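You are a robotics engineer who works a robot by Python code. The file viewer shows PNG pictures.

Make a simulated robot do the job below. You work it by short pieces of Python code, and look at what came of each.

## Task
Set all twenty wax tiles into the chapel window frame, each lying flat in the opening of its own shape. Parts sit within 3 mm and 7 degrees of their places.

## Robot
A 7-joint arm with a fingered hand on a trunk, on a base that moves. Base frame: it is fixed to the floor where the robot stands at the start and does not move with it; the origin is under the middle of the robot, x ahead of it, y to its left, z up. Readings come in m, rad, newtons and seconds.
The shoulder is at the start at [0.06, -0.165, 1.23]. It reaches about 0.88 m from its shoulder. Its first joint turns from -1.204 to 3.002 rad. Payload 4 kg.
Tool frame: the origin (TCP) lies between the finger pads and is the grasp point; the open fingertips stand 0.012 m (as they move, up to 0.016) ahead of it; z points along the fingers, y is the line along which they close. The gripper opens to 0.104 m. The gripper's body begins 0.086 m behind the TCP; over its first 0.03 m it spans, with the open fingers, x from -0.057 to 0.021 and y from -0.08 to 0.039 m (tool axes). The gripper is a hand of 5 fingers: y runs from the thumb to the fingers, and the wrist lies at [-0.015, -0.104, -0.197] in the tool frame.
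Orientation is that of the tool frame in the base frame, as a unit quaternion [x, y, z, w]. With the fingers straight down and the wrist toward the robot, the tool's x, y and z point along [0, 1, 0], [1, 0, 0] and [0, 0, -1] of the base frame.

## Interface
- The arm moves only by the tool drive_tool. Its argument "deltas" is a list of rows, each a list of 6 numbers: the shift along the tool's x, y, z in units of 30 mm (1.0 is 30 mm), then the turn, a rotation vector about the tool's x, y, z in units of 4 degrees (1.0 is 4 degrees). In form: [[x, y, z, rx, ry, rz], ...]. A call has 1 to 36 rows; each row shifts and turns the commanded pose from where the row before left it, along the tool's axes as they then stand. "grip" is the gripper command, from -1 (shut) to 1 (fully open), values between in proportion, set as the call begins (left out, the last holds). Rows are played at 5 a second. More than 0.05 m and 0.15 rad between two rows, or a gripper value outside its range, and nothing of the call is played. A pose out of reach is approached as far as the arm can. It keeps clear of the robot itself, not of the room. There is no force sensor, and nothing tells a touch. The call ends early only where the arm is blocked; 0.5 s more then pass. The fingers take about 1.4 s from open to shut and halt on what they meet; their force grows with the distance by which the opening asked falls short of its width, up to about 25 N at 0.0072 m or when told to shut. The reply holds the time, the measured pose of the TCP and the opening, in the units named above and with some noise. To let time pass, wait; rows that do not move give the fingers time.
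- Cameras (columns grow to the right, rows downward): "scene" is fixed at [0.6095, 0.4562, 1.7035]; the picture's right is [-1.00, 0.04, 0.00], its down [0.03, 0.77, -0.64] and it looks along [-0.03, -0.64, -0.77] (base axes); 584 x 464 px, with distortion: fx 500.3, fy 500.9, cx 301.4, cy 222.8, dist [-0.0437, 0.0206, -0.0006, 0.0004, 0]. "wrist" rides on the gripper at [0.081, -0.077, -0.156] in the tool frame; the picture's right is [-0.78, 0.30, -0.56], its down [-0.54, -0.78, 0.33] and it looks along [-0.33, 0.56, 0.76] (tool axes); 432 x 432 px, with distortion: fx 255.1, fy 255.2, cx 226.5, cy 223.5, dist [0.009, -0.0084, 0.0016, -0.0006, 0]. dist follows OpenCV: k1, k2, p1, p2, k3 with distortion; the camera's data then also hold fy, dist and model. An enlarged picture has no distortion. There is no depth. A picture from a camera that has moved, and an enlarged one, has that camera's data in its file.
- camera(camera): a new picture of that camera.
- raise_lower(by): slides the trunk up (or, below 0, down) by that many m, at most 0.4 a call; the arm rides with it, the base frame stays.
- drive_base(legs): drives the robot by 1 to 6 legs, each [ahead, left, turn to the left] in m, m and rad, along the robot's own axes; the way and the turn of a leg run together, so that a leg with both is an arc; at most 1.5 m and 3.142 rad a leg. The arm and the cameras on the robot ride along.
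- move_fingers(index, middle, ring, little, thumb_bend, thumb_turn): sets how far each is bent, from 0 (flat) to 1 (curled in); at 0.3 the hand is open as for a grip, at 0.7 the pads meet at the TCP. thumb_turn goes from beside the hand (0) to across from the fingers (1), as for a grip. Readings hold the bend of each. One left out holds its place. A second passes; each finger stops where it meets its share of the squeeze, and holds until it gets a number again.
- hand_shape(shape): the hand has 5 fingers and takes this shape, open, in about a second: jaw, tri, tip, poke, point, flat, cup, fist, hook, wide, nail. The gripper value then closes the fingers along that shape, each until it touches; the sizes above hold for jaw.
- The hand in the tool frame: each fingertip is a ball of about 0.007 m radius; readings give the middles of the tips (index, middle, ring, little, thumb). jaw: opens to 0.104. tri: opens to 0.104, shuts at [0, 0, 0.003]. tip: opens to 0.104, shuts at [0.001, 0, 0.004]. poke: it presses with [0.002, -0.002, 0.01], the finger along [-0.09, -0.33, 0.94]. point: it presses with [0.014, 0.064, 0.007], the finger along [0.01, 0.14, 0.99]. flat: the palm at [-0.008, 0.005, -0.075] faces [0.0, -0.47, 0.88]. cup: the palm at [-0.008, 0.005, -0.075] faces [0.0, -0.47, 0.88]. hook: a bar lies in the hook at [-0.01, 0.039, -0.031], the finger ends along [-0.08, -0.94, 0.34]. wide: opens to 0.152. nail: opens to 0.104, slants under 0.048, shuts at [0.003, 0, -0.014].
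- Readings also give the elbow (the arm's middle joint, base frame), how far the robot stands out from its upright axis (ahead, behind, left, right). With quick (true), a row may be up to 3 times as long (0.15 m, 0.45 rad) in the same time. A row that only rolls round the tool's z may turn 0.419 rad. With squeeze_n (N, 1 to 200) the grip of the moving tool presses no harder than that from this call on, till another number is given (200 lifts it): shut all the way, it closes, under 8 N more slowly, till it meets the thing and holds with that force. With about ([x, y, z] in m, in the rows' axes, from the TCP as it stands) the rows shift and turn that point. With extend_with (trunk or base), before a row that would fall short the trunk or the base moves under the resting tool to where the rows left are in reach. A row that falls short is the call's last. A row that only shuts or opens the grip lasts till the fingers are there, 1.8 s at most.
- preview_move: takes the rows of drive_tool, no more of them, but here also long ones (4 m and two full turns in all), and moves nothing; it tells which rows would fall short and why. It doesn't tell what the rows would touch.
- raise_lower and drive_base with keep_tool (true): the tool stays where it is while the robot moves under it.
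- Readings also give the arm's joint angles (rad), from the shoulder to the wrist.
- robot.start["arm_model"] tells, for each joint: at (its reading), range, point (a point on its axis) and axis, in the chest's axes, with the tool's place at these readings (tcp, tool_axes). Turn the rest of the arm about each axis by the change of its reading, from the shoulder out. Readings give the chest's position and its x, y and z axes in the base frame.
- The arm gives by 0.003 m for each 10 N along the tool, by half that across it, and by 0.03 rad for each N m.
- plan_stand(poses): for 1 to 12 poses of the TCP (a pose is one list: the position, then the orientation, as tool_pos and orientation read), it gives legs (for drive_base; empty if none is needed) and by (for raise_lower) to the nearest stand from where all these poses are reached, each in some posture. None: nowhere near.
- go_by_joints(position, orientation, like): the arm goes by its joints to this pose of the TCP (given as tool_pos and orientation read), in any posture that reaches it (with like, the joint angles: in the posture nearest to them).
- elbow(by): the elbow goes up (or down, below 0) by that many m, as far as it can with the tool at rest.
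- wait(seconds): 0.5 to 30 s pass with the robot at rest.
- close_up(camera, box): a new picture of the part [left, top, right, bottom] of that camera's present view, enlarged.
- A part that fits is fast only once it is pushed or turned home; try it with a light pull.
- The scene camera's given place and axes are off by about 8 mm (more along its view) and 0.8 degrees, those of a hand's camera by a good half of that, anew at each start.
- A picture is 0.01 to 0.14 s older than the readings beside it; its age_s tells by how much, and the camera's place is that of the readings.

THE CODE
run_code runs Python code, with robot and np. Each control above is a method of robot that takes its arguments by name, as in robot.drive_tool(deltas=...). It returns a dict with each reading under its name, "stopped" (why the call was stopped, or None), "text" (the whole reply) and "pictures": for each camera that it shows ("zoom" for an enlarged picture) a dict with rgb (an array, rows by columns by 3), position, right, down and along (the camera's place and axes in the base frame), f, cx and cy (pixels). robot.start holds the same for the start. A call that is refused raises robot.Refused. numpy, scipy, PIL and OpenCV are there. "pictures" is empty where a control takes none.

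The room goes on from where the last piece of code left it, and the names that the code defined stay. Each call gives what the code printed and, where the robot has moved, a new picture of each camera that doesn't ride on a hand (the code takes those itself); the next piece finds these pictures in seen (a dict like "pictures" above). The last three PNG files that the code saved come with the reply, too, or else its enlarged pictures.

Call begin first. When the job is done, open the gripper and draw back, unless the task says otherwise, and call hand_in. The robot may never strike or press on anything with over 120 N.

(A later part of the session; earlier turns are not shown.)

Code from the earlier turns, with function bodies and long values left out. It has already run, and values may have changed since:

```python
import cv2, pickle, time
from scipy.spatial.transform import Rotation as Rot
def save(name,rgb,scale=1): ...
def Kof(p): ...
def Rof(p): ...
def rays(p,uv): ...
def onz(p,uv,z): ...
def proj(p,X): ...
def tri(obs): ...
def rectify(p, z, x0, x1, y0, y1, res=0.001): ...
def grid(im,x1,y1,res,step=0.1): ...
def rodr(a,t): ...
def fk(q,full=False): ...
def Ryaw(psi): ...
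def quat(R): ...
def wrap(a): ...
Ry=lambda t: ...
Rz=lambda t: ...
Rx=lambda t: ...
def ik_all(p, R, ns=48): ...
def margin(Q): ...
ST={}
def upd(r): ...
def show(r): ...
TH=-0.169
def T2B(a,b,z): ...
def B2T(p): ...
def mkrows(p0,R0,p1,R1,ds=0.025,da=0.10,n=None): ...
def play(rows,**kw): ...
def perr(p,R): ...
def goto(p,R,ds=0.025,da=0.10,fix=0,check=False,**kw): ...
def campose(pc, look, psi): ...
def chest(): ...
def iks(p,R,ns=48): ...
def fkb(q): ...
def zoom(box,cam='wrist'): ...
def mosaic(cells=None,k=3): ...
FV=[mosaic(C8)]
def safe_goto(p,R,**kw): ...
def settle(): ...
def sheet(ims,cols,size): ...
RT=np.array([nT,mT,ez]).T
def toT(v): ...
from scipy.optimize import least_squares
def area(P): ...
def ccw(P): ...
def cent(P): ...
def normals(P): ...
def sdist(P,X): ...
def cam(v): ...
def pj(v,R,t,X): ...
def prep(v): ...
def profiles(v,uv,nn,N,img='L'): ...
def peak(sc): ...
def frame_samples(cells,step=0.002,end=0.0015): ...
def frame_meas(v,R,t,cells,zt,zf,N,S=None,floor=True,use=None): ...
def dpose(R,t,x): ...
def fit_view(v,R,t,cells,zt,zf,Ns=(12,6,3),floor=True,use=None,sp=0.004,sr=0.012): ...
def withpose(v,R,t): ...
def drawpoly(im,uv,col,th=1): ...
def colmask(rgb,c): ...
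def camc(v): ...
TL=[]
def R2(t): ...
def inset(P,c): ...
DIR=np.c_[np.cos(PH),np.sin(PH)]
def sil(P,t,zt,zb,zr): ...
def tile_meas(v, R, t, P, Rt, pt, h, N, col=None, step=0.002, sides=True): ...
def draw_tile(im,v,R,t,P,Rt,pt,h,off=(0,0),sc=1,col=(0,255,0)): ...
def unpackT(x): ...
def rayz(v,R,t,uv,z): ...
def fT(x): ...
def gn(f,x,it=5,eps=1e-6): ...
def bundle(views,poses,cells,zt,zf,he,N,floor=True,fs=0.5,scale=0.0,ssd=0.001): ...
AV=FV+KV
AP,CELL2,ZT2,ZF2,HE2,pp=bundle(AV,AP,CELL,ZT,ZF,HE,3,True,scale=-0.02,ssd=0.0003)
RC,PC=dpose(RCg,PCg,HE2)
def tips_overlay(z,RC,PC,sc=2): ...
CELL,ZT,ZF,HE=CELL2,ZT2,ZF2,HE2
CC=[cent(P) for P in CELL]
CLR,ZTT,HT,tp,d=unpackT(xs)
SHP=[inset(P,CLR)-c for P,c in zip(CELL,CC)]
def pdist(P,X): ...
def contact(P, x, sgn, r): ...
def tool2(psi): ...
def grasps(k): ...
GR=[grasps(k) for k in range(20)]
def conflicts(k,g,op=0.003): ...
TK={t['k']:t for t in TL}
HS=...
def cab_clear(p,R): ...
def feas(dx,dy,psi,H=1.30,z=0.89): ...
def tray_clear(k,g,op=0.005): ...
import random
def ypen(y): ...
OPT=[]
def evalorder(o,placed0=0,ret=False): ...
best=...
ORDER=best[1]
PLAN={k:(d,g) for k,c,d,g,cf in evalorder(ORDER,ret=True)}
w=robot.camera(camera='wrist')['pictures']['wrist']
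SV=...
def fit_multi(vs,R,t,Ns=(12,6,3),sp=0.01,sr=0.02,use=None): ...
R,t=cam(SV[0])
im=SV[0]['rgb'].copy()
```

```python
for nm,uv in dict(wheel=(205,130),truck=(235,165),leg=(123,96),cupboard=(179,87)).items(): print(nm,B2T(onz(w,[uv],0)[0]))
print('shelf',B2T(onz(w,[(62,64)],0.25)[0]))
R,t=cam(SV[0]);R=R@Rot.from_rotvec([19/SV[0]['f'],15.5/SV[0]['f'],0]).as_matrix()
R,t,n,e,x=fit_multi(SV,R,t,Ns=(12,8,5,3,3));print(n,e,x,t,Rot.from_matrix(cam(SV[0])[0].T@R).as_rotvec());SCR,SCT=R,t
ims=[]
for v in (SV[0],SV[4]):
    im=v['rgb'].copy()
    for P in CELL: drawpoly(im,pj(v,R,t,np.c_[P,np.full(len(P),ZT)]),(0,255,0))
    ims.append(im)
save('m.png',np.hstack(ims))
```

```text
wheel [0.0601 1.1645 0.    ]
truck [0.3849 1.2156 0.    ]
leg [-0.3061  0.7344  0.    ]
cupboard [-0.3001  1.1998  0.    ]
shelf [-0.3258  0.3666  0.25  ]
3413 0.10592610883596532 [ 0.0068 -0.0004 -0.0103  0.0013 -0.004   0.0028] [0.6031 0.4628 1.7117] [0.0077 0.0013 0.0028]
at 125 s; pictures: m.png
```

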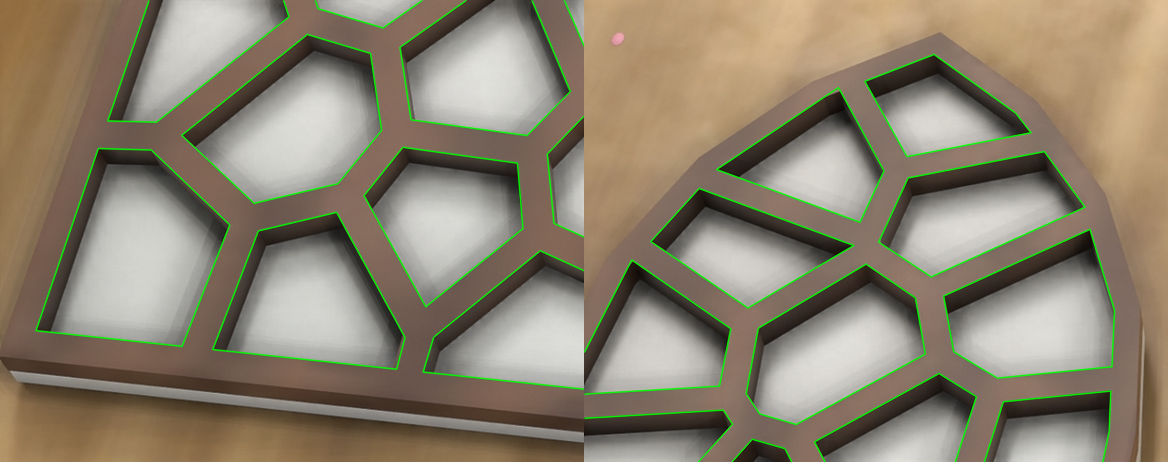

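```python
def hom(R,t):
    T=np.eye(4);T[:3,:3]=R;T[:3,3]=t;return T
def inv(T): return hom(T[:3,:3].T,-T[:3,:3].T@T[:3,3])
TC=hom(RC,PC)
WCAM=dict(f=255.1,cx=226.5,cy=223.5)
def yaw_of(R): return np.degrees(wrap(np.arctan2(R[1,1],R[0,1])-TH))
def RY(deg): return Ryaw(TH+np.radians(deg))
def base_ab():
    x,y,h=ST['robot x, y, heading'];return B2T(np.array([x,y,0]))[:2],h
def stand(p,yaw,tol=0.05):
    a,b,_=B2T(p);dy=np.interp(yaw,[-60,0,90,120],[0.27,0.22,0.2,0.14]);a0=np.clip(a-0.545,0.06,0.222);b0=np.clip(b+dy,-0.45,0.46)
    (ac,bc),h=base_ab()
    if abs(ac-a0)<tol*0.6 and abs(bc-b0)<tol: return
    assert ST['p'][2]>0.945,'hand too low'
    assert B2T(ST['p'])[0]+a0-ac<0.80,'hand too far out'
    d=T2B(a0-ac,b0-bc,0)[:2]@R2(h)
    r=upd(robot.drive_base(legs=[[float(d[0]),float(d[1]),float(wrap(TH-h))]]))
    return r
def transit(yaw,z=0.975):
    (ac,bc),h=base_ab();dy=np.interp(yaw,[-60,0,90,120],[0.27,0.22,0.2,0.14])
    if ST['p'][2]<z-0.02: goto(np.r_[ST['p'][:2],z],ST['R'])
    p=T2B(ac+0.52,bc-dy,z);y0=yaw_of(ST['R'])
    n=int(np.ceil(abs(yaw-y0)/150))
    for i in range(1,max(n,1)+1):
        r=safe_goto(p,RY(y0+(yaw-y0)*i/max(n,1)));assert r is not None
def tile_box(T,k,pad=10,v=WCAM,R=None,t=None,lim=(432,432),mn=72):
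    P=SHP[k];X=np.vstack([np.c_[P,np.zeros(len(P))],np.c_[P,np.full(len(P),-HT)]])@T[:3,:3].T+T[:3,3]
    uv=pj(v,RC if R is None else R,PC if t is None else t,X);c=(uv.min(0)+uv.max(0))/2;s=max(mn,(uv.max(0)-uv.min(0)).max()+2*pad)/2
    c=np.clip(c,s,np.array(lim)-s);return [c[0]-s,c[1]-s,c[0]+s,c[1]+s]
def dT(T,x): return T@hom(Rot.from_rotvec(x[3:6]).as_matrix(),x[:3])
def tile_col(v,R,t,k,T):
    prep(v);P=SHP[k];G=np.vstack([P*s for s in(0.2,0.4,0.6)]);q=pj(v,R,t,np.c_[G,np.zeros(len(G))]@T[:3,:3].T+T[:3,3]).astype(np.float32)
    c=cv2.remap(v['F'],q[None,:,0],q[None,:,1],cv2.INTER_LINEAR,borderMode=cv2.BORDER_REPLICATE);m=colmask(np.repeat(np.repeat(c,7,1),7,0).clip(0,255).astype(np.uint8),TK[k]['c'])[3,3::7]
    return np.median(c[0][m],0) if m.any() else None
def fit_tile(obs,k,T,Ns=(20,10,5,3),sp=(0.01,)*3,sr=(0.1,0.1,0.2),masks=None):
    # obs: list of (view,R,t); T: tile pose in the same frame
    T0=T;x=np.zeros(6);sg=np.r_[sp,sr]
    for N in Ns:
        Ms=[]
        for j,(v,R,t) in enumerate(obs):
            col=tile_col(v,R,t,k,T);M,nn=tile_meas(v,R,t,SHP[k],T[:3,:3],T[:3,3],HT,N,col,step=0.001)
            if col is None: M=M[:0]
            if masks is not None and masks[j] is not None and len(M): M=M[masks[j](M[:,2:4])]
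            Ms.append(M)
        def f(x):
            T_=dT(T0,x);return np.r_[np.concatenate([((pj(v,R,t,M[:,6:9]@T_[:3,:3].T+T_[:3,3])-M[:,2:4])*M[:,4:6]).sum(1) for (v,R,t),M in zip(obs,Ms)]),x/sg]
        for fs in (max(1,N/3),max(0.7,N/10)):
            o=least_squares(f,x,loss='cauchy',f_scale=fs,x_scale=[1e-3]*3+[2e-2]*3);x=o.x
        T=dT(T0,x)
    r=f(x)[:-6]
    return T,dict(n=[len(M) for M in Ms],med=float(np.median(np.abs(r))) if len(r) else 9,inl=int((np.abs(r)<1).sum()),M=Ms,r=r)
def overlay(v,R,t,k,T,M=None,sc=1):
    im=cv2.resize(v['rgb'],None,fx=sc,fy=sc,interpolation=cv2.INTER_CUBIC) if sc!=1 else v['rgb'].copy()
    draw_tile(im,v,R,t,SHP[k],T[:3,:3],T[:3,3],HT,sc=sc)
    if M is not None:
        for u in M[::2,2:4]: cv2.circle(im,tuple(int(round(a)) for a in (u+0.5)*sc-0.5),1,(255,0,255),-1)
    return im
def Ttool(): return hom(ST['R'],ST['p'])
def Ttile(k): t=TK[k];return hom(Rz(t['th']),np.r_[t['xy'],t.get('z',ZTT)])
def Tgrasp(g,dz):   # tool pose in the tile's frame; dz: TCP above the tile's top
    return hom(RY(g['ps']),np.r_[g['c'],dz])
def gripval(w): return float(np.clip(w/0.052-1,-1,1))
LAST={}
def look_tile(k,Tt,flat=True,Ns=(20,10,5,3)):
    z=zoom(tile_box(Tt,k,12));T,info=fit_tile([(z,RC,PC)],k,Tt,Ns,sr=(0.004,0.004,0.2) if flat else (0.1,0.1,0.2))
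    LAST['im']=overlay(z,RC,PC,k,T,info['M'][0]);LAST['z']=z;return T,info
def tstr(T): return 'p %s rv %s'%(np.round(T[:3,3]*1000,2),np.round(np.degrees(Rot.from_matrix(T[:3,:3]).as_rotvec()),2))
def rel(D,ds=0.006,da=0.04,wait=True,**kw):
    r=play(mkrows(np.zeros(3),np.eye(3),D[:3,3],D[:3,:3],ds,da)+[[0]*6]*2,**kw);return r
k=0
g1=min([g for g in GR[0] if g['rim'] and not g['tcf'] and -40<g['pk']<80],key=lambda g:g['cost']);print({a:b for a,b in g1.items()})
Tg=Ttile(k)@Tgrasp(g1,0.045)
transit(g1['pk']);stand(Tg[:3,3],g1['pk']);print(base_ab())
upd(robot.drive_tool(deltas=[[0]*6],grip=gripval(g1['w']+0.012)))
safe_goto(Tg[:3,3]+[0,0,0.03],Tg[:3,:3]);goto(Tg[:3,3],Tg[:3,:3],ds=0.01);settle()
Tt,info=look_tile(k,inv(Ttool())@Ttile(k));print(tstr(Ttool()@Tt),tstr(Ttile(k)),info['n'],info['med'],ST['fingertips'],ST['joint angles'])
print('to hover',tstr(Tt@Tgrasp(g1,0.045)))
save('m.png',LAST['im'],2)
```

```text
{'ps': 96, 'x0': np.float64(-0.008), 'y0': np.float64(-0.0030868070334116146), 'an': array([-5.0229, -5.0229,  0.5727]), 'mg': np.float64(0.005620072915097082), 'cost': np.float64(11.689614392632977), 'tips': array([[ 0.0011,  0.0327],
       [ 0.019 ,  0.03  ],
       [ 0.0055, -0.0395]]), 'c': array([ 0.0078, -0.0036]), 'w': np.float64(0.0570467236081296), 'net': np.float64(2.2250905343137855), 'same': True, 'cf': frozenset({5}), 'cab': np.float64(0.0003153013084727374), 'pk': np.float64(10.626663305586), 'rim': np.True_, 'tcf': frozenset()}
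(array([0.1099, 0.0281]), -0.17)
p [ 622.3  -287.75  884.66] rv [ -0.24  -0.34 -85.45] p [ 623.15 -286.92  885.08] rv [  0.     0.   -85.37] [278] 0.09570889921166581 [[0.0083, 0.0409, 0.0039], [-0.0093, 0.0414, 0.0047], [-0.0241, -0.0074, -0.0554], [-0.0378, -0.0081, -0.0613], [0.0002, -0.0422, 0.003]] [1.189, 1.087, -1.625, 1.864, 0.731, -0.789, 0.946]
to hover p [-1.21  0.96  0.7 ] rv [-0.07 -0.21  0.02]
at 137 s; pictures: scene, m.png
```

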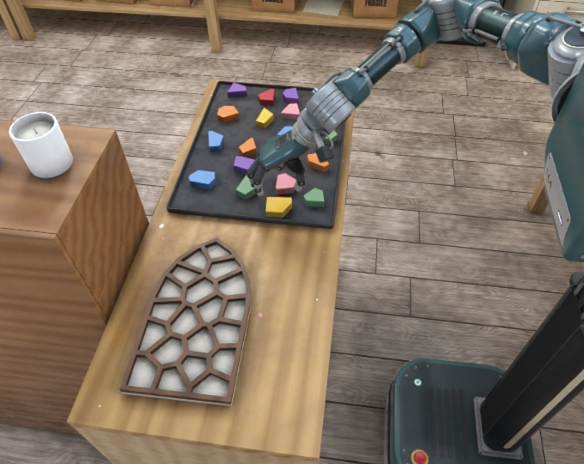

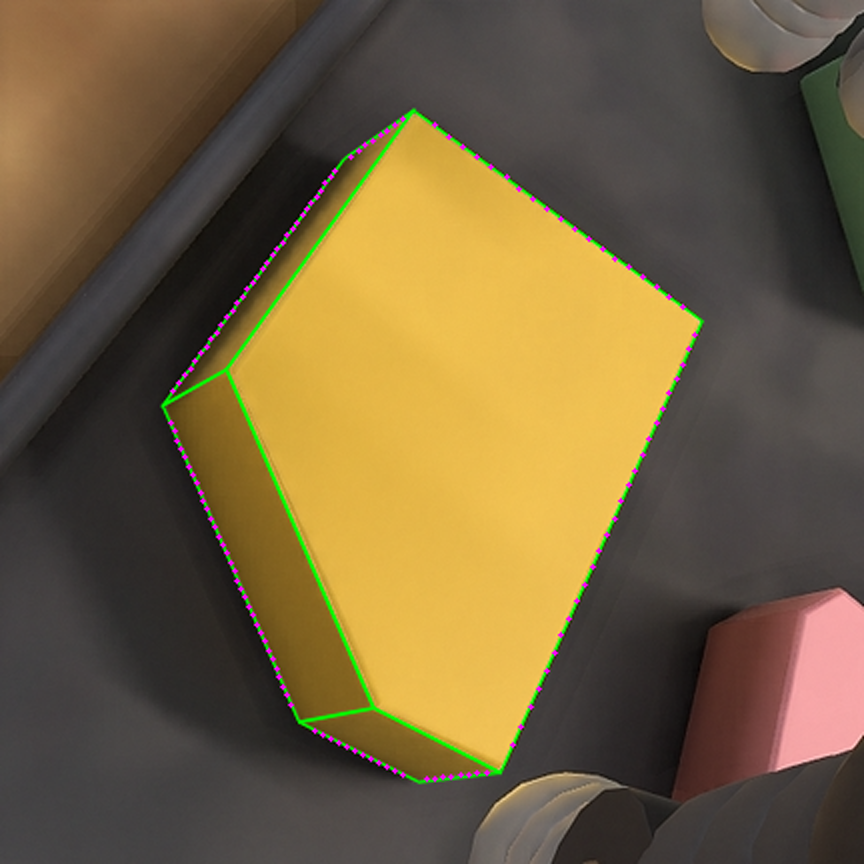

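```python
ims=[]
for dz in (0.014,-0.0015):
    D=Tt@Tgrasp(g1,dz);rel(D);Tt,info=look_tile(k,inv(D)@Tt,Ns=(12,6,3));print(dz,'left',tstr(Tt@Tgrasp(g1,dz)),info['n'],info['med'],ST['p']);ims.append(LAST['im'])
r=upd(robot.drive_tool(deltas=[[0]*6],grip=-1,squeeze_n=6));print(r['clock'],ST['grip_width'],ST['fingertips']);settle();print(ST['grip_width'],ST['fingertips'])
T2,info=look_tile(k,Tt,flat=False,Ns=(14,8,5,3));print('moved by closing',tstr(inv(Tt)@T2),info['n'],info['med']);ims.append(LAST['im'])
tips=(inv(T2)@np.c_[ST['fingertips'],np.ones(5)].T).T[[0,1,4],:3];print('tips in tile frame',tips*1000,pdist(SHP[k],tips)*1000)
save('m.png',np.hstack(ims))
```

```text
0.014 left p [ 0.05  0.25 -1.42] rv [-0.01 -0.33  0.06] [276] 0.11693589865828513 [ 0.62   -0.2947  0.8976]
-0.0015 left p [0.46 0.5  0.43] rv [-0.08  0.07  0.09] [278] 0.14049659014775923 [ 0.6189 -0.2952  0.885 ]
141.5 0.0523 [[0.009, 0.0338, 0.0045], [-0.0091, 0.0324, 0.0041], [-0.0247, -0.007, -0.0597], [-0.036, -0.0074, -0.0654], [0.0002, -0.0342, 0.003]]
0.0523 [[0.009, 0.0338, 0.0045], [-0.0091, 0.0324, 0.0041], [-0.0244, -0.007, -0.0626], [-0.0358, -0.007, -0.0687], [0.0002, -0.0342, 0.003]]
moved by closing p [-0.22 -1.45 -0.07] rv [-0.23 -0.45  0.42] [239] 0.15530367317382684
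tips in tile frame [[  1.7652  31.6314  -5.442 ]
 [ 19.7251  28.9675  -5.1703]
 [  5.795  -36.8213  -4.1469]] [6.0153 6.1005 5.057 ]
at 142 s; pictures: scene, m.png
```

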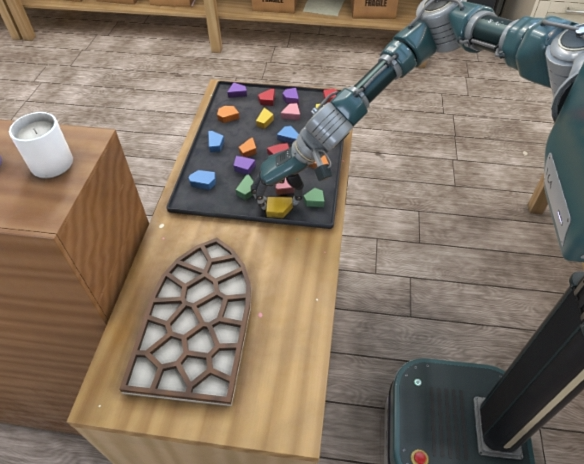

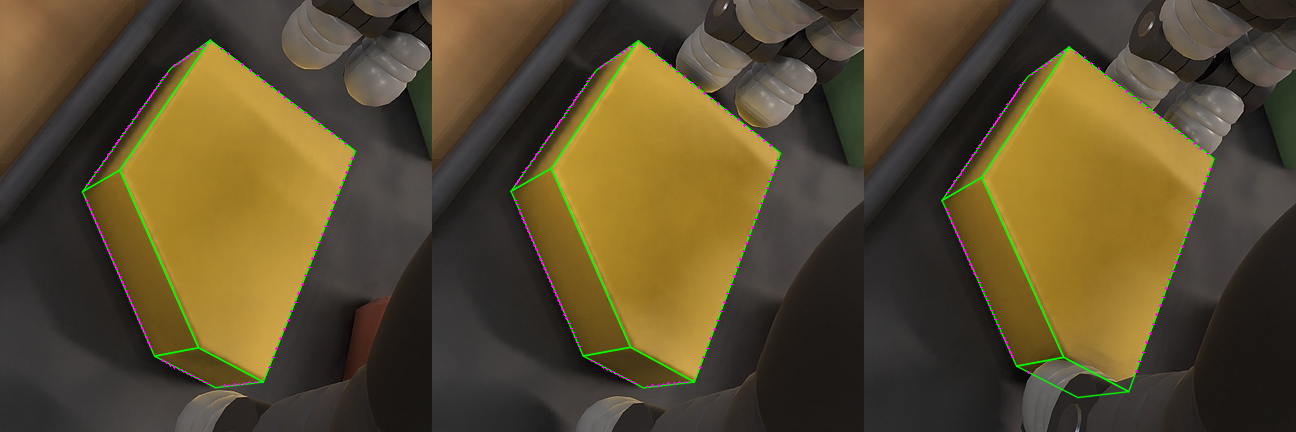

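```python
ims=[];Th=T2
rel(hom(np.eye(3),[0,0,-0.012]),ds=0.004)
T3,info=look_tile(k,Th,flat=False,Ns=(14,8,5,3));print('after lift',tstr(inv(Th)@T3),info['n'],info['med'],ST['grip_width']);ims.append(LAST['im'])
rel(hom(np.eye(3),[0,0,-0.07]),ds=0.012)
T3,info=look_tile(k,T3,flat=False,Ns=(14,8,5,3));print('up',tstr(inv(Th)@T3),info['n'],info['med'],ST['grip_width']);ims.append(LAST['im'])
upd(robot.wait(seconds=10))
T3,info=look_tile(k,T3,flat=False,Ns=(14,8,5,3));print('10 s later',tstr(inv(Th)@T3),info['n'],info['med'],ST['grip_width'],ST['fingertips']);ims.append(LAST['im'])
save('m.png',np.hstack(ims))
```

```text
after lift p [-0.19 -0.08 -0.22] rv [-0.17 -1.26  0.14] [238] 0.17567918632717786 0.0523
up p [-0.16 -0.07 -0.22] rv [-0.1  -1.31  0.18] [238] 0.17385895200701512 0.0524
10 s later p [ 0.47 -0.57  0.1 ] rv [0.3  1.02 0.95] [240] 0.1830843830409943 0.0516 [[0.009, 0.0338, 0.0045], [-0.0097, 0.0323, 0.0035], [-0.0252, -0.006, -0.0664], [-0.0377, -0.0064, -0.0705], [-0.0012, -0.0336, 0.0026]]
at 155 s; pictures: scene, m.png
```

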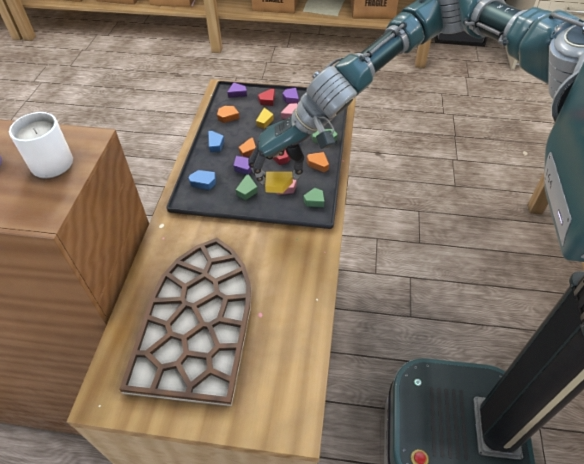

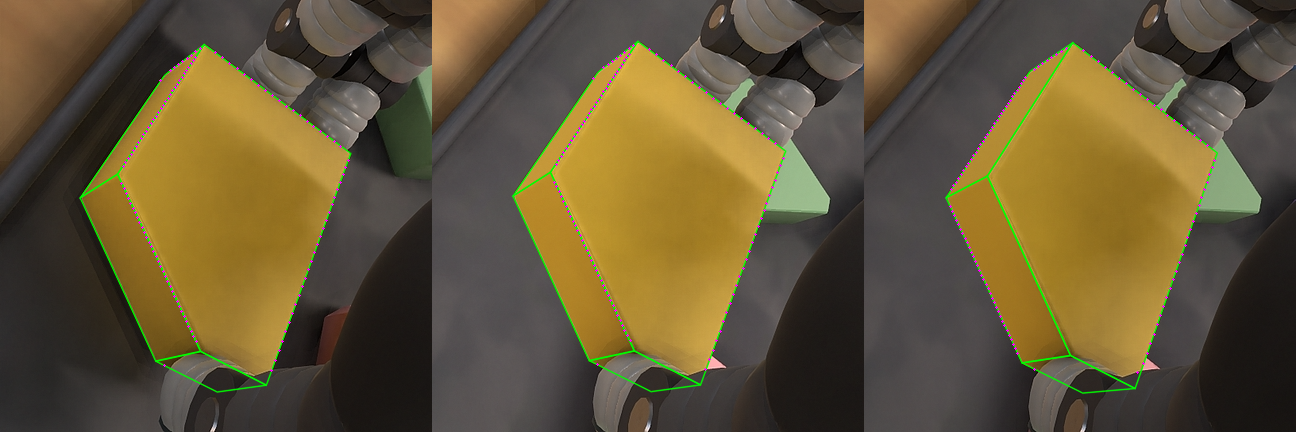

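```python
for i in range(4):
    upd(robot.wait(seconds=3))
    T3,info=look_tile(k,T3,flat=False,Ns=(10,5,3));print(ST['clock'],tstr(inv(Th)@T3),info['n'],round(info['med'],2),ST['grip_width'],np.array(ST['fingertips'])[[0,1,4]].ravel()*1000)
save('m.png',LAST['im'])
```

```text
158.1 p [ 0.15 -0.52 -0.35] rv [0.67 0.39 0.62] [239] 0.18 0.0519 [  9.   33.8   4.5  -9.7  32.3   3.5  -0.5 -35.1   3. ]
161.1 p [ 0.02 -0.41 -0.2 ] rv [0.45 0.47 0.3 ] [239] 0.16 0.0517 [  9.   33.8   4.5  -9.7  32.3   3.5  -0.5 -35.1   3. ]
164.1 p [ 0.02 -0.41 -0.2 ] rv [0.45 0.47 0.3 ] [239] 0.16 0.0517 [  9.   33.8   4.5  -9.7  32.3   3.5  -0.5 -35.1   3. ]
167.1 p [ 0.02 -0.32 -0.13] rv [0.16 0.36 0.31] [240] 0.17 0.0514 [  9.   33.8   4.5  -9.7  32.3   3.5  -0.5 -35.1   3. ]
at 167 s; pictures: scene, m.png
```

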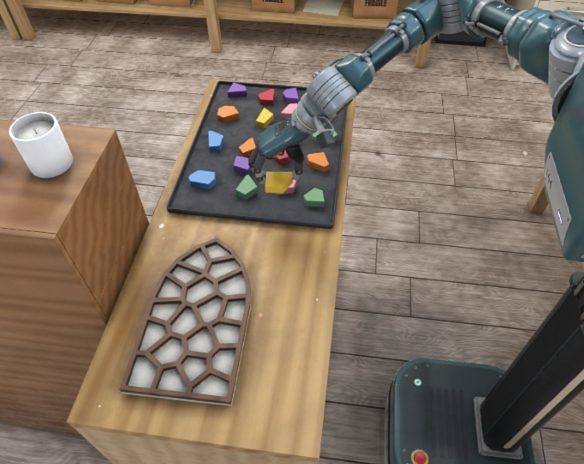

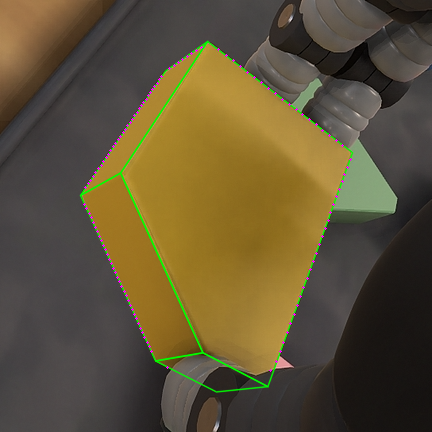

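```python
X0=rayz(FV[0],*AP[0],np.array([[391,877.]]),0.864)[0];ob=[]
for v,(R,t) in zip(AV,AP):
    u=pj(v,R,t,X0[None])[0];x0,y0=int(u[0])-40,int(u[1])-40
    if x0<0 or y0<0 or x0>800 or y0>1200: continue
    c=v['rgb'][y0:y0+80,x0:x0+80].astype(float);m=(c[...,2]>0.9*c[...,1])&(c[...,0]>1.25*c[...,1])&(c[...,0]>150)
    if m.sum()>100: yy,xx=np.nonzero(m);ob.append((withpose(v,R,t),(x0+xx.mean(),y0+yy.mean())))
X,e=tri(ob);print(X,np.round(np.array(e)*1000,2));ZTAB=X[2]-0.0003
Th=T3
STAGE=T2B(0.60,0.03,0)
y2=80
transit(y2);stand(STAGE,y2)
def tool_for(Ttile_des,Th): return Ttile_des@inv(Th)
th2=TK[k]['th']+np.radians(y2-g1['pk'])
Tg=tool_for(hom(Rz(th2),np.r_[STAGE[:2],ZTAB+HT+0.03]),Th)
safe_goto(Tg[:3,3],Tg[:3,:3]);settle()
Th,info=look_tile(k,Th,flat=False,Ns=(14,8,5,3));print(tstr(Ttool()@Th),info['n'],info['med'],ST['joint angles'])
save('m.png',LAST['im'])
```

```text
[ 0.6614 -0.0231  0.86  ] [0.06 0.06 0.05 0.04 0.01 0.05 0.03 0.08 0.06 0.01 0.01 0.05]
p [597.13 -72.18 905.87] rv [ -0.01  -2.37 -16.04] [241] 0.14293084592504396 [1.162, 0.939, -1.539, 1.375, 2.03, -0.915, -1.239]
at 174 s; pictures: scene, m.png
```

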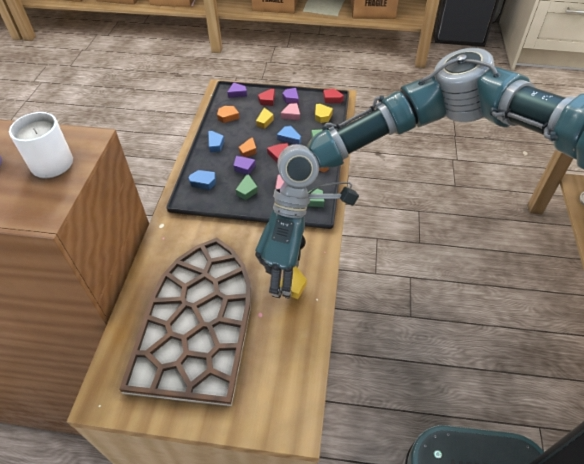

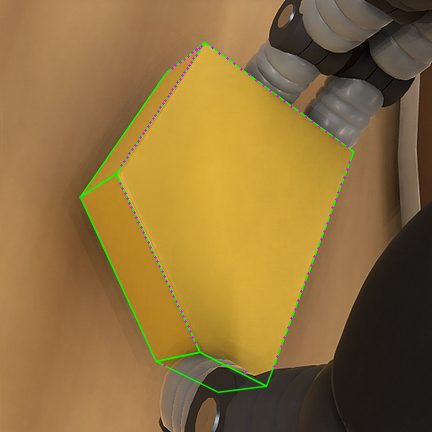

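```python
ims=[]
for h in (0.006,0.0):
    Tg=tool_for(hom(Rz(th2),np.r_[STAGE[:2],ZTAB+HT+h]),Th);rel(inv(Ttool())@Tg,ds=0.005 if h else 0.002)
    Th,info=look_tile(k,Th,flat=False,Ns=(14,8,5,3));print(h,tstr(Ttool()@Th),info['n'],round(info['med'],2))
ims.append(LAST['im'])
r=upd(robot.drive_tool(deltas=[[0]*6],grip=gripval(g1['w']+0.012)));settle();print(ST['grip_width'],ST['fingertips'])
T2,info=look_tile(k,Th,flat=False,Ns=(14,8,5,3));print('released',tstr(inv(Th)@T2),tstr(Ttool()@T2),info['n'],round(info['med'],2));ims.append(LAST['im'])
Tw=Ttool()@T2;TK[k].update(xy=Tw[:2,3].copy(),th=np.arctan2(Tw[1,0],Tw[0,0]),z=Tw[2,3])
rel(hom(np.eye(3),[0,0,-0.05]),ds=0.008)
save('m.png',np.hstack(ims))
```

```text
0.006 p [597.04 -71.88 885.54] rv [  0.27  -0.24 -16.1 ] [241] 0.15
0.0 p [596.37 -71.02 878.28] rv [  0.06  -0.38 -16.21] [243] 0.12
0.0689 [[0.0091, 0.0414, 0.0037], [-0.0098, 0.0406, 0.0035], [-0.0247, -0.0071, -0.0561], [-0.0367, -0.0076, -0.0628], [-0.0001, -0.0432, 0.0025]]
released p [ 0.02 -0.18  0.33] rv [ 0.3  -0.05  0.1 ] p [596.33 -71.   878.3 ] rv [  0.35  -0.47 -16.1 ] [278] 0.11
at 181 s; pictures: scene, m.png
```

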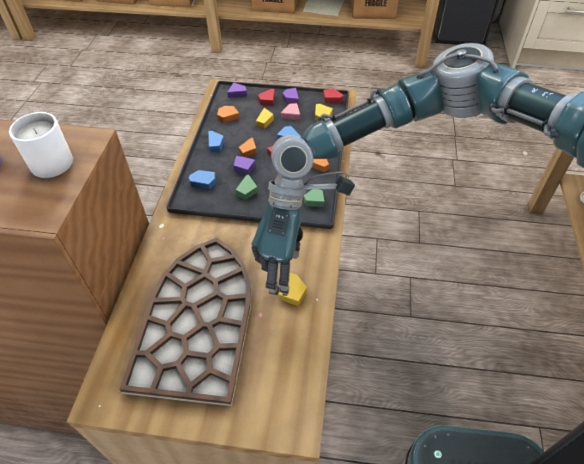

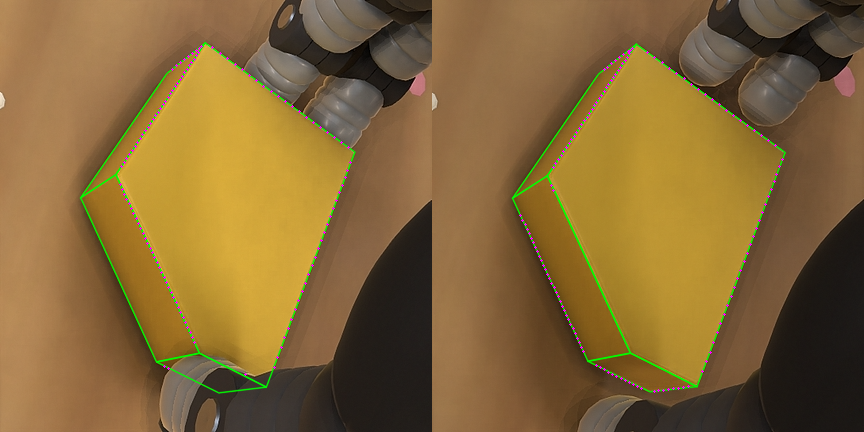

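```python
def pick(k,g,dz=-0.0015,op=0.012,move=True,sq=6):
    yaw=np.degrees(wrap(np.radians(g['ps'])+TK[k]['th']));ims=[]
    G=lambda h:Tgrasp(g,h)@hom(np.eye(3),[0,0.001,0])
    Tg=Ttile(k)@G(0.045)
    if move: transit(yaw);stand(Tg[:3,3],yaw)
    upd(robot.drive_tool(deltas=[[0]*6],grip=gripval(g['w']+op)))
    assert safe_goto(Tg[:3,3]+[0,0,0.02],Tg[:3,:3]) is not None
    goto(Tg[:3,3],Tg[:3,:3],ds=0.01)
    Tt,info=look_tile(k,inv(Ttool())@Ttile(k));LAST['ims']=ims;ims.append(LAST['im'])
    e=inv(Ttile(k))@Ttool()@Tt;print('seen vs map',tstr(e),info['n'],round(info['med'],2))
    assert info['med']<0.4 and info['inl']>90 and np.linalg.norm(e[:3,3])<0.008
    for h in (0.014,dz):
        for it in range(3):
            D=Tt@G(h);r=rel(D);assert not r['stopped']
            Tt,info=look_tile(k,inv(D)@Tt,Ns=(12,6,3));E=Tt@G(h)
            assert info['med']<0.4 and info['inl']>80
            if np.linalg.norm(E[:2,3])<0.0012 and abs(E[2,3])<(0.002 if h>0.01 else 0.0006): break
    print('left',tstr(E),it)
    r=upd(robot.drive_tool(deltas=[[0]*6],grip=-1,squeeze_n=sq));settle()
    T2,info=look_tile(k,Tt,flat=False,Ns=(20,10,5,3));print('closing',tstr(inv(Tt)@T2),info['n'],round(info['med'],2),'w',ST['grip_width'],round(g['w'],4));ims.append(LAST['im'])
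    tips=(inv(T2)@np.c_[ST['fingertips'],np.ones(5)].T).T[[0,1,4],:3];print('tip z',np.round(tips[:,2]*1000,1),'dist',np.round(pdist(SHP[k],tips)*1000,1))
    assert info['med']<0.45 and pdist(SHP[k],tips).max()<0.0085
    rel(hom(np.eye(3),[0,0,-0.024]),ds=0.004);rel(hom(np.eye(3),[0,0,-0.06]),ds=0.012)
    T3,info=look_tile(k,T2,flat=False,Ns=(14,8,5,3));print('lifted',tstr(inv(T2)@T3),info['n'],round(info['med'],2));ims.append(LAST['im'])
    assert info['med']<0.45 and info['inl']>80
    save('m.png',np.hstack(ims));return T3
g=PLAN[0][1]
Th=pick(0,g)
```

```text
seen vs map p [-1.35  0.86  1.42] rv [-0.22 -0.04 -0.12] [272] 0.19
left p [-0.3   0.79  0.57] rv [-0.14 -0.26  0.1 ] 0
closing p [-1.02  0.46 -0.  ] rv [ 0.07  0.66 -0.  ] [221] 0.17 w 0.0413 0.0444
tip z [-5.  -4.7 -4.6] dist [6.6 6.4 5.2]
lifted p [-0.02  0.58 -0.36] rv [-1.27  0.3  -0.38] [215] 0.17
at 198 s; pictures: scene, m.png
```

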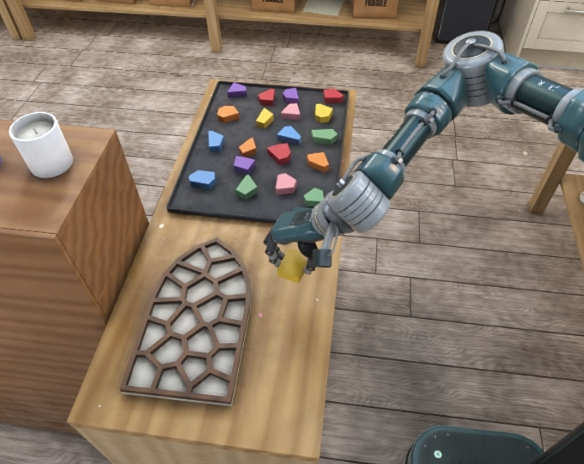

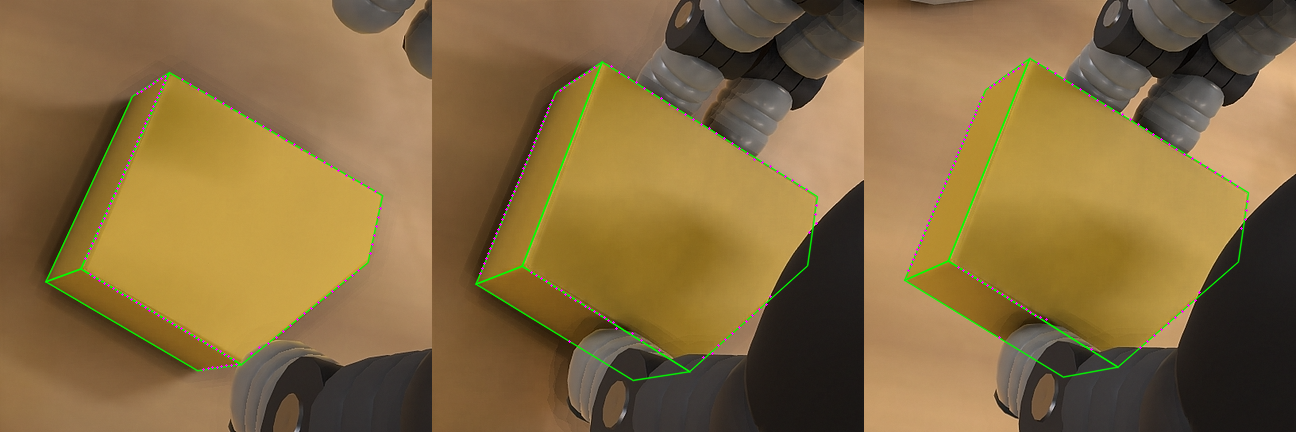

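```python
SEAT={}
def prism(k,T): P=SHP[k];return np.vstack([np.c_[P,np.zeros(len(P))],np.c_[P,np.full(len(P),-HT)]])@T[:3,:3].T+T[:3,3]
def hullmask(m,uv,val=1): cv2.fillConvexPoly(m,cv2.convexHull(np.round(uv).clip(-5000,5000).astype(np.int32)),val)
def handmask(v):
    m=np.zeros(v['rgb'].shape[:2],np.uint8);F=np.array(ST['fingertips']);a=v['f']/255.1
    to=lambda uv:(np.array(uv,float)-[226.5,223.5])*a+[v['cx'],v['cy']]
    cv2.fillPoly(m,[np.round(to([(286,195),(292,172),(325,165),(432,205),(432,432),(390,432),(335,325),(285,355),(262,355),(242,325),(243,295),(262,262),(285,245)])).astype(np.int32)],1)
    for i,ch in ((0,[(0.002,0.012,-0.02,0.011),(0.003,0.015,-0.04,0.012)]),(1,[(0,0.012,-0.02,0.011),(0,0.015,-0.04,0.012)]),(4,[(0,-0.016,-0.022,0.013),(0,-0.012,-0.05,0.014)])):
        pts=[np.r_[F[i],0.009]]+[np.r_[F[i]+c[:3],c[3]] for c in ch]+[np.array([F[i][0],0.03 if i<4 else -0.035,-0.085,0.013])]
        cs=[pj(v,RC,PC,p[:3]+p[3]*np.c_[DIR[::6],np.zeros(15)]@RC.T) for p in pts]
        for c1,c2 in zip(cs,cs[1:]): hullmask(m,np.vstack([c1,c2]))
    return m
def mk(m):
    def f(uv):
        q=np.round(uv).astype(int);q[:,0]=q[:,0].clip(0,m.shape[1]-1);q[:,1]=q[:,1].clip(0,m.shape[0]-1);return m[q[:,1],q[:,0]]==0
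    return f
FS=frame_samples(CELL,0.0015)
def fit_cam(v,R,t,held=None,Ns=(12,6,3),skip=()):
    # held: (k, pose in the tool frame)
    R0,t0=R,t;x=np.zeros(6);hm=handmask(v)
    if held: hullmask(hm,pj(v,RC,PC,prism(*held)))
    hm=cv2.dilate(hm,np.ones((9,9)));use=[j for j in range(20) if j not in SEAT and j not in skip]
    for N in Ns:
        hs={}
        for j,T in SEAT.items():
            X=prism(j,T);X[:,2]=X[:,2].clip(ZT)
            if ((X-t)@R)[:,2].min()>0.03: hs[j]=pj(v,R,t,X)
        m=np.zeros_like(hm)
        for uv in hs.values(): hullmask(m,uv)
        m=cv2.dilate(m,np.ones((7,7)))|hm
        A=np.zeros((0,8))
        if use:
            M=frame_meas(v,R,t,CELL,ZT,ZF,N,FS,N<7,use);M=M[mk(m)(M[:,4:6])];A=np.c_[M[:,4:11],np.full(len(M),-1)]
        for j,uv in hs.items():
            c=uv.mean(0)
            if j in skip or c.min()<-30 or c.max()>v['rgb'].shape[0]+30: continue
            T=SEAT[j];col=tile_col(v,R,t,j,T)
            if col is None: continue
            M,_=tile_meas(v,R,t,SHP[j],T[:3,:3],T[:3,3],HT,N,col,step=0.0015,sides=False);M=M[mk(hm)(M[:,2:4])]
            if N<7: M=M[M[:,0]==0] if (M[:,0]==0).sum()>1e9 else M
            A=np.vstack([A,np.c_[M[:,2:6],M[:,6:9]@T[:3,:3].T+T[:3,3],np.full(len(M),j)]])
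        def f(x):
            R_,t_=dpose(R0,t0,x);return np.r_[((pj(v,R_,t_,A[:,4:7])-A[:,0:2])*A[:,2:4]).sum(1),x[:3]/0.003,x[3:]/0.006]
        for fs in (max(1,N/3),0.5):x=least_squares(f,x,loss='cauchy',f_scale=fs,x_scale=[1e-3]*3+[3e-3]*3).x
        R,t=dpose(R0,t0,x)
    r=f(x)[:-6];return R,t,dict(n=len(r),nf=int((A[:,7]<0).sum()),med=float(np.median(np.abs(r))),A=A,r=r,m=m)
SCAM=dict(f=500.3,cx=301.4,cy=222.8)
def scene_zoom(X):
    c=pj(SCAM,SCR,SCT,np.array(X)[None])[0];return zoom([c[0]-48,c[1]-38,c[0]+49,c[1]+39],'scene')
def errstr(T,k):
    rv=np.degrees(Rot.from_matrix(T[:3,:3]).as_rotvec());B=prism(k,T)[len(SHP[k]):]
    cb=T[:3,3]-T[:3,2]*HT
    return 'bottom d=(%.2f,%.2f) h=%.2f[%.1f..%.1f] tilt=(%.2f,%.2f) yaw=%.2f gap=%.2f'%(*((cb[:2]-CC[k])*1000),(cb[2]-ZT)*1000,(B[:,2].min()-ZT)*1000,(B[:,2].max()-ZT)*1000,*rv,-sdist(CELL[k],B).max()*1000)
WOFF=np.eye(4)
def observe(k,Th,scene=True,Ns=(14,8,5,3),verbose=True):
    global WOFF
    Th,i1=look_tile(k,Th,flat=False,Ns=Ns);z=LAST['z']
    v=mosaic([(0,0),(0,1),(1,0),(1,1)],2)
    C0=WOFF@Ttool()@TC;R,t,i2=fit_cam(v,C0[:3,:3],C0[:3,3],(k,Th));Tw=hom(R,t)@inv(TC);WOFF=Tw@inv(Ttool());T=Tw@Th
    def hid(v,R,t,T):   # what lies in the opening or behind seated tiles is not measured
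        m=np.zeros(v['rgb'].shape[:2],np.uint8);return m
    o=dict(Tw=Tw,Th=Th,T=T,T1=T,i1=i1,i2=i2)
    im=v['rgb'].copy()
    for a,r_ in zip(i2['A'],i2['r']): cv2.circle(im,(int(round(a[0])),int(round(a[1]))),1,(0,255,0) if abs(r_)<0.7 else (255,0,0),-1)
    o['ims']=[LAST['im'],cv2.resize(im,(432,432),interpolation=cv2.INTER_AREA)]
    if verbose: print('wrist',errstr(T,k),'| tile',i1['n'],round(i1['med'],2),'frame',i2['n'],i2['nf'],round(i2['med'],2),'off',np.round((Tw[:3,3]-ST['p'])*1000,1))
    if scene:
        s=scene_zoom(T[:3,3]);T2,i3=fit_tile([(z,R,t),(s,SCR,SCT)],k,T,Ns=(5,3,3),sp=(0.002,)*3,sr=(0.05,)*3)
        o['T2']=T2;o['i3']=i3;o['s']=s;o['ims'].append(overlay(s,SCR,SCT,k,T2,i3['M'][1])[15:447,76:508])
        if verbose: print(' both',errstr(T2,k),'|',i3['n'],round(i3['med'],2))
        if i3['n'][1]>40 and i3['med']<0.4: o['T']=T2
    return o
def Tdes(k,h): return hom(np.eye(3),np.r_[CC[k],ZT+HT+h])
def approach(k,g,Th,h=0.016):
    global WOFF
    transit(g['ps']);stand(np.r_[CC[k],0],g['ps'])
    Th,info=look_tile(k,Th,flat=False,Ns=(14,8,5,3));assert info['med']<0.45 and info['inl']>80
    Tg=Tdes(k,0.05)@inv(Th);assert cab_clear(Tg[:3,3],Tg[:3,:3])>0.008
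    assert safe_goto(Tg[:3,3],Tg[:3,:3]) is not None
    Tg=Tdes(k,h)@inv(Th);goto(Tg[:3,3],Tg[:3,:3],ds=0.008);settle();WOFF=np.eye(4)
    return observe(k,Th)
o=approach(0,g,Th);print(ST['joint angles'],base_ab())
save('m.png',np.hstack(o['ims']))
```

```text
wrist bottom d=(-2.34,-0.28) h=17.79[17.6..17.9] tilt=(0.31,-0.08) yaw=-2.53 gap=-2.09 | tile [205] 0.13 frame 633 633 0.06 off [-0.7 -0.4  0.1]
 both bottom d=(-2.43,-0.19) h=17.88[17.6..18.1] tilt=(0.42,-0.00) yaw=-2.55 gap=-2.21 | [205, 126] 0.23
[1.22, 0.953, -1.649, 1.656, 0.679, -0.813, 1.157] (array([0.2261, 0.4593]), -0.157)
at 204 s; pictures: scene, m.png
```

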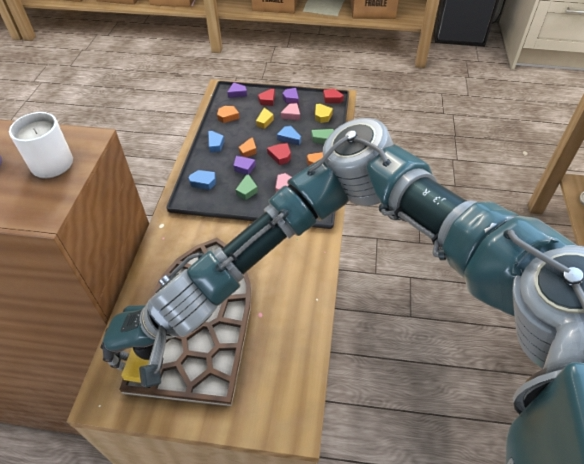

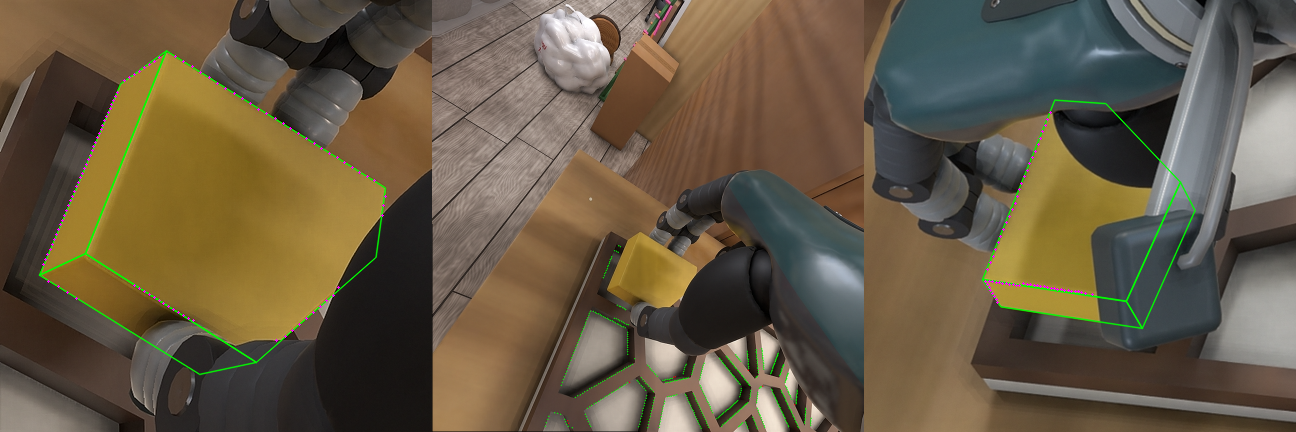

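```python
def step(k,o,h,gain=1.0,**kw):
    D=inv(o['Tw'])@Tdes(k,h)@inv(o['T'])@o['Tw']
    r=rel(D,ds=0.003,da=0.02);assert not r['stopped']
    o2=observe(k,o['Th'],Ns=(10,5,3),**kw);o2['slip']=inv(o['Th'])@o2['Th']
    print('      in hand',tstr(o2['slip']),' arm err',tstr(inv(o['Tw']@D)@o2['Tw']))
    return o2
o=step(0,o,0.006)
o=step(0,o,0.003)
o=step(0,o,0.003)
save('m.png',np.hstack(o['ims']))
```

```text
wrist bottom d=(1.22,0.01) h=5.72[5.0..6.4] tilt=(-0.46,-1.55) yaw=0.41 gap=-0.74 | tile [210] 0.19 frame 531 531 0.05 off [ 0.  -0.9 -0. ]
 both bottom d=(1.12,0.07) h=5.82[5.2..6.4] tilt=(-0.39,-1.46) yaw=0.39 gap=-0.63 | [209, 130] 0.25
      in hand p [-0.22 -0.06 -0.39] rv [-0.1  -1.99  0.34]  arm err p [ 0.41  0.81 -0.16] rv [ 0.47 -0.34 -0.05]
wrist bottom d=(0.23,-0.20) h=2.18[1.9..2.5] tilt=(0.11,-0.61) yaw=0.85 gap=-0.04 | tile [210] 0.22 frame 512 512 0.06 off [-0.8 -1.   0.2]
 both bottom d=(0.15,-0.18) h=2.24[2.0..2.5] tilt=(0.15,-0.56) yaw=0.80 gap=0.07 | [210, 122] 0.28
      in hand p [-0.03 -0.22 -0.09] rv [-0.05 -0.11  0.47]  arm err p [ 0.01 -0.01  0.64] rv [-0.37  0.3  -0.37]
wrist bottom d=(0.18,-0.29) h=2.84[2.6..3.0] tilt=(-0.21,0.28) yaw=0.03 gap=0.39 | tile [210] 0.23 frame 530 530 0.05 off [-0.7 -0.9  0.5]
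 both bottom d=(0.13,-0.26) h=2.87[2.6..3.1] tilt=(-0.20,0.38) yaw=0.02 gap=0.41 | [210, 105] 0.24
      in hand p [-0.   -0.01 -0.02] rv [ 0.01 -0.01  0.  ]  arm err p [-0.16  0.24  0.08] rv [ 0.3  -0.23  0.03]
at 208 s; pictures: scene, m.png
```

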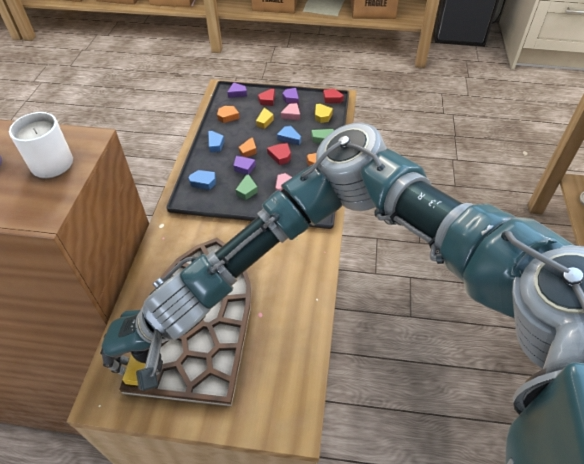

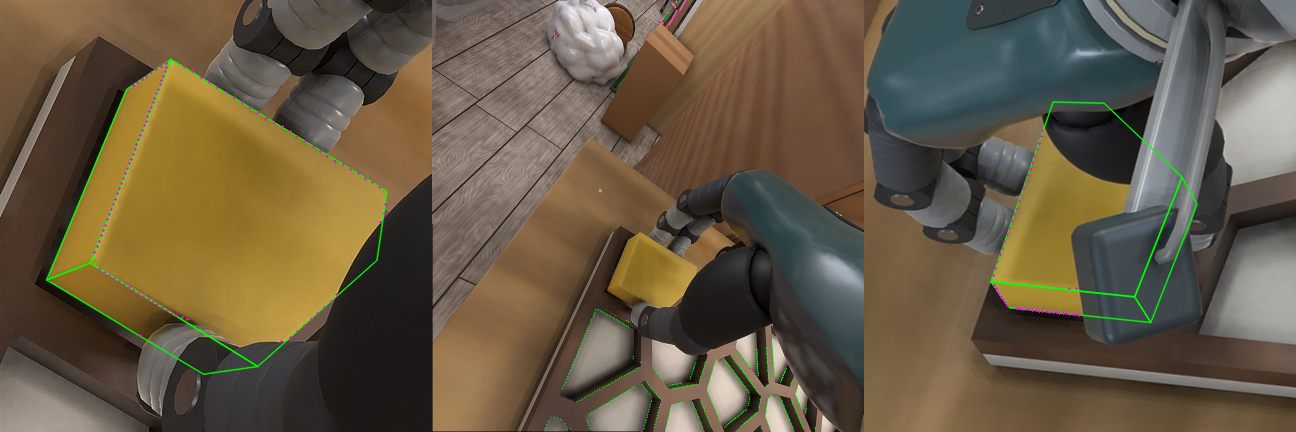

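```python
def fit_tile(obs,k,T,Ns=(20,10,5,3),sp=(0.01,)*3,sr=(0.1,0.1,0.2),masks=None,world=None):
    T0=T;x=np.zeros(6);sg=np.r_[sp,sr]
    for N in Ns:
        Ms=[]
        for j,(v,R,t) in enumerate(obs):
            col=tile_col(v,R,t,k,T);M,nn=tile_meas(v,R,t,SHP[k],T[:3,:3],T[:3,3],HT,N,col,step=0.001)
            if col is None: M=M[:0]
            if masks is not None and masks[j] is not None and len(M): M=M[masks[j](M[:,2:4])]
            if world is not None and len(M):
                Wd=world@T;Xw=M[:,6:9]@Wd[:3,:3].T+Wd[:3,3];keep=Xw[:,2]>ZT+0.0008
                cw=world[:3,:3]@t+world[:3,3]
                for jj,Tj in SEAT.items():   # hidden behind a seated tile
                    if jj==k or np.linalg.norm(Tj[:2,3]-Wd[:2,3])>0.1: continue
                    zj=Tj[2,3];Y=cw+(Xw-cw)*((zj-cw[2])/(Xw[:,2]-cw[2]))[:,None]
                    keep&=~((Xw[:,2]<zj+0.0005)&(sdist(SHP[jj],(Y-Tj[:3,3])@Tj[:3,:3])<0.0008))
                M=M[keep]
            Ms.append(M)
        def f(x):
            T_=dT(T0,x);return np.r_[np.concatenate([((pj(v,R,t,M[:,6:9]@T_[:3,:3].T+T_[:3,3])-M[:,2:4])*M[:,4:6]).sum(1) for (v,R,t),M in zip(obs,Ms)]),x/sg]
        for fs in (max(1,N/3),max(0.7,N/10)):
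            x=least_squares(f,x,loss='cauchy',f_scale=fs,x_scale=[1e-3]*3+[2e-2]*3).x
        T=dT(T0,x)
    r=f(x)[:-6]
    return T,dict(n=[len(M) for M in Ms],med=float(np.median(np.abs(r))) if len(r) else 9,inl=int((np.abs(r)<1).sum()),M=Ms,r=r)
def overlay(v,R,t,k,T,M=None,sc=1):
    im=cv2.resize(v['rgb'],None,fx=sc,fy=sc,interpolation=cv2.INTER_CUBIC) if sc!=1 else v['rgb'].copy()
    draw_tile(im,v,R,t,SHP[k],T[:3,:3],T[:3,3],HT,sc=sc)
    if M is not None:
        for u in M[::3,2:4]: cv2.circle(im,tuple(int(round(a)) for a in (u+0.5)*sc-0.5),1,(255,0,255),-1)
    return im
def observe(k,Th,scene=True,Ns=(14,8,5,3),verbose=True,flat=False):
    global WOFF
    v=mosaic([(0,0),(0,1),(1,0),(1,1)],2);z=zoom(tile_box(Th,k,12))
    C0=WOFF@Ttool()@TC;R,t,i2=fit_cam(v,C0[:3,:3],C0[:3,3],(k,Th));Tw=hom(R,t)@inv(TC);WOFF=Tw@inv(Ttool())
    if flat: Th=inv(Tw)@flat
    Th,i1=fit_tile([(z,RC,PC)],k,Th,Ns,world=Tw);T=Tw@Th
    o=dict(Tw=Tw,Th=Th,T=T,T1=T,i1=i1,i2=i2,z=z,v=v)
    im=v['rgb'].copy()
    for a,r_ in zip(i2['A'],i2['r']): cv2.circle(im,(int(round(a[0])),int(round(a[1]))),1,(0,255,0) if abs(r_)<0.7 else (255,0,0),-1)
    o['ims']=[overlay(z,RC,PC,k,Th,i1['M'][0]),cv2.resize(im,(432,432),interpolation=cv2.INTER_AREA)]
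    if verbose: print('wrist',errstr(T,k),'| tile',i1['n'],round(i1['med'],2),'frame',i2['n'],i2['nf'],round(i2['med'],2),'off',np.round((Tw[:3,3]-ST['p'])*1000,1))
    if scene:
        s=scene_zoom(T[:3,3]);T2,i3=fit_tile([(z,R,t),(s,SCR,SCT)],k,T,Ns=(5,3,3),sp=(0.002,)*3,sr=(0.05,)*3,world=np.eye(4))
        o['T2']=T2;o['i3']=i3;o['s']=s;o['ims'].append(overlay(s,SCR,SCT,k,T2,i3['M'][1])[15:447,76:508])
        if verbose: print(' both',errstr(T2,k),'|',i3['n'],round(i3['med'],2))
        if i3['n'][1]>40 and i3['med']<0.4: o['T']=T2
    return o
o=step(0,o,-0.0015);a=o['ims']
print('tips above frame',((o['Tw']@np.c_[ST['fingertips'],np.ones(5)].T).T[[0,1,4],2]-ZT)*1000)
if o['T'][2,3]-HT-ZT<-0.0005 and np.linalg.norm(o['slip'][:3,3])<0.0007: o=step(0,o,-0.0045)
print('tips above frame',((o['Tw']@np.c_[ST['fingertips'],np.ones(5)].T).T[[0,1,4],2]-ZT)*1000)
save('m.png',np.vstack([np.hstack(a),np.hstack(o['ims'])]))
```

```text
wrist bottom d=(-0.63,-0.24) h=-1.04[-1.2..-0.9] tilt=(-0.25,-0.08) yaw=0.00 gap=0.05 | tile [149] 0.24 frame 488 488 0.06 off [-0.4 -0.7 -0.7]
 both bottom d=(-0.74,-0.15) h=-0.92[-1.0..-0.8] tilt=(-0.22,0.09) yaw=0.01 gap=-0.04 | [149, 89] 0.26
      in hand p [-0.05  0.04  0.1 ] rv [-0.06  0.13 -0.02]  arm err p [-0.28 -0.6  -0.4 ] rv [-0.14 -0.16 -0.02]
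tips above frame [13.1393 13.2903 15.1953]
wrist bottom d=(0.07,-0.37) h=-5.28[-5.5..-5.1] tilt=(0.40,-0.05) yaw=0.15 gap=0.30 | tile [144] 0.19 frame 450 450 0.06 off [-0.1 -0.6 -1.3]
 both bottom d=(-0.01,-0.29) h=-5.16[-5.4..-4.9] tilt=(0.42,0.09) yaw=0.16 gap=0.37 | [144, 85] 0.24
      in hand p [-0.   -0.04  0.04] rv [ 0.05 -0.05  0.15]  arm err p [-0.39  0.07  0.68] rv [ 0.24  0.34 -0.  ]
tips above frame [ 8.8679  8.8378 11.0318]
at 210 s; pictures: scene, m.png
```

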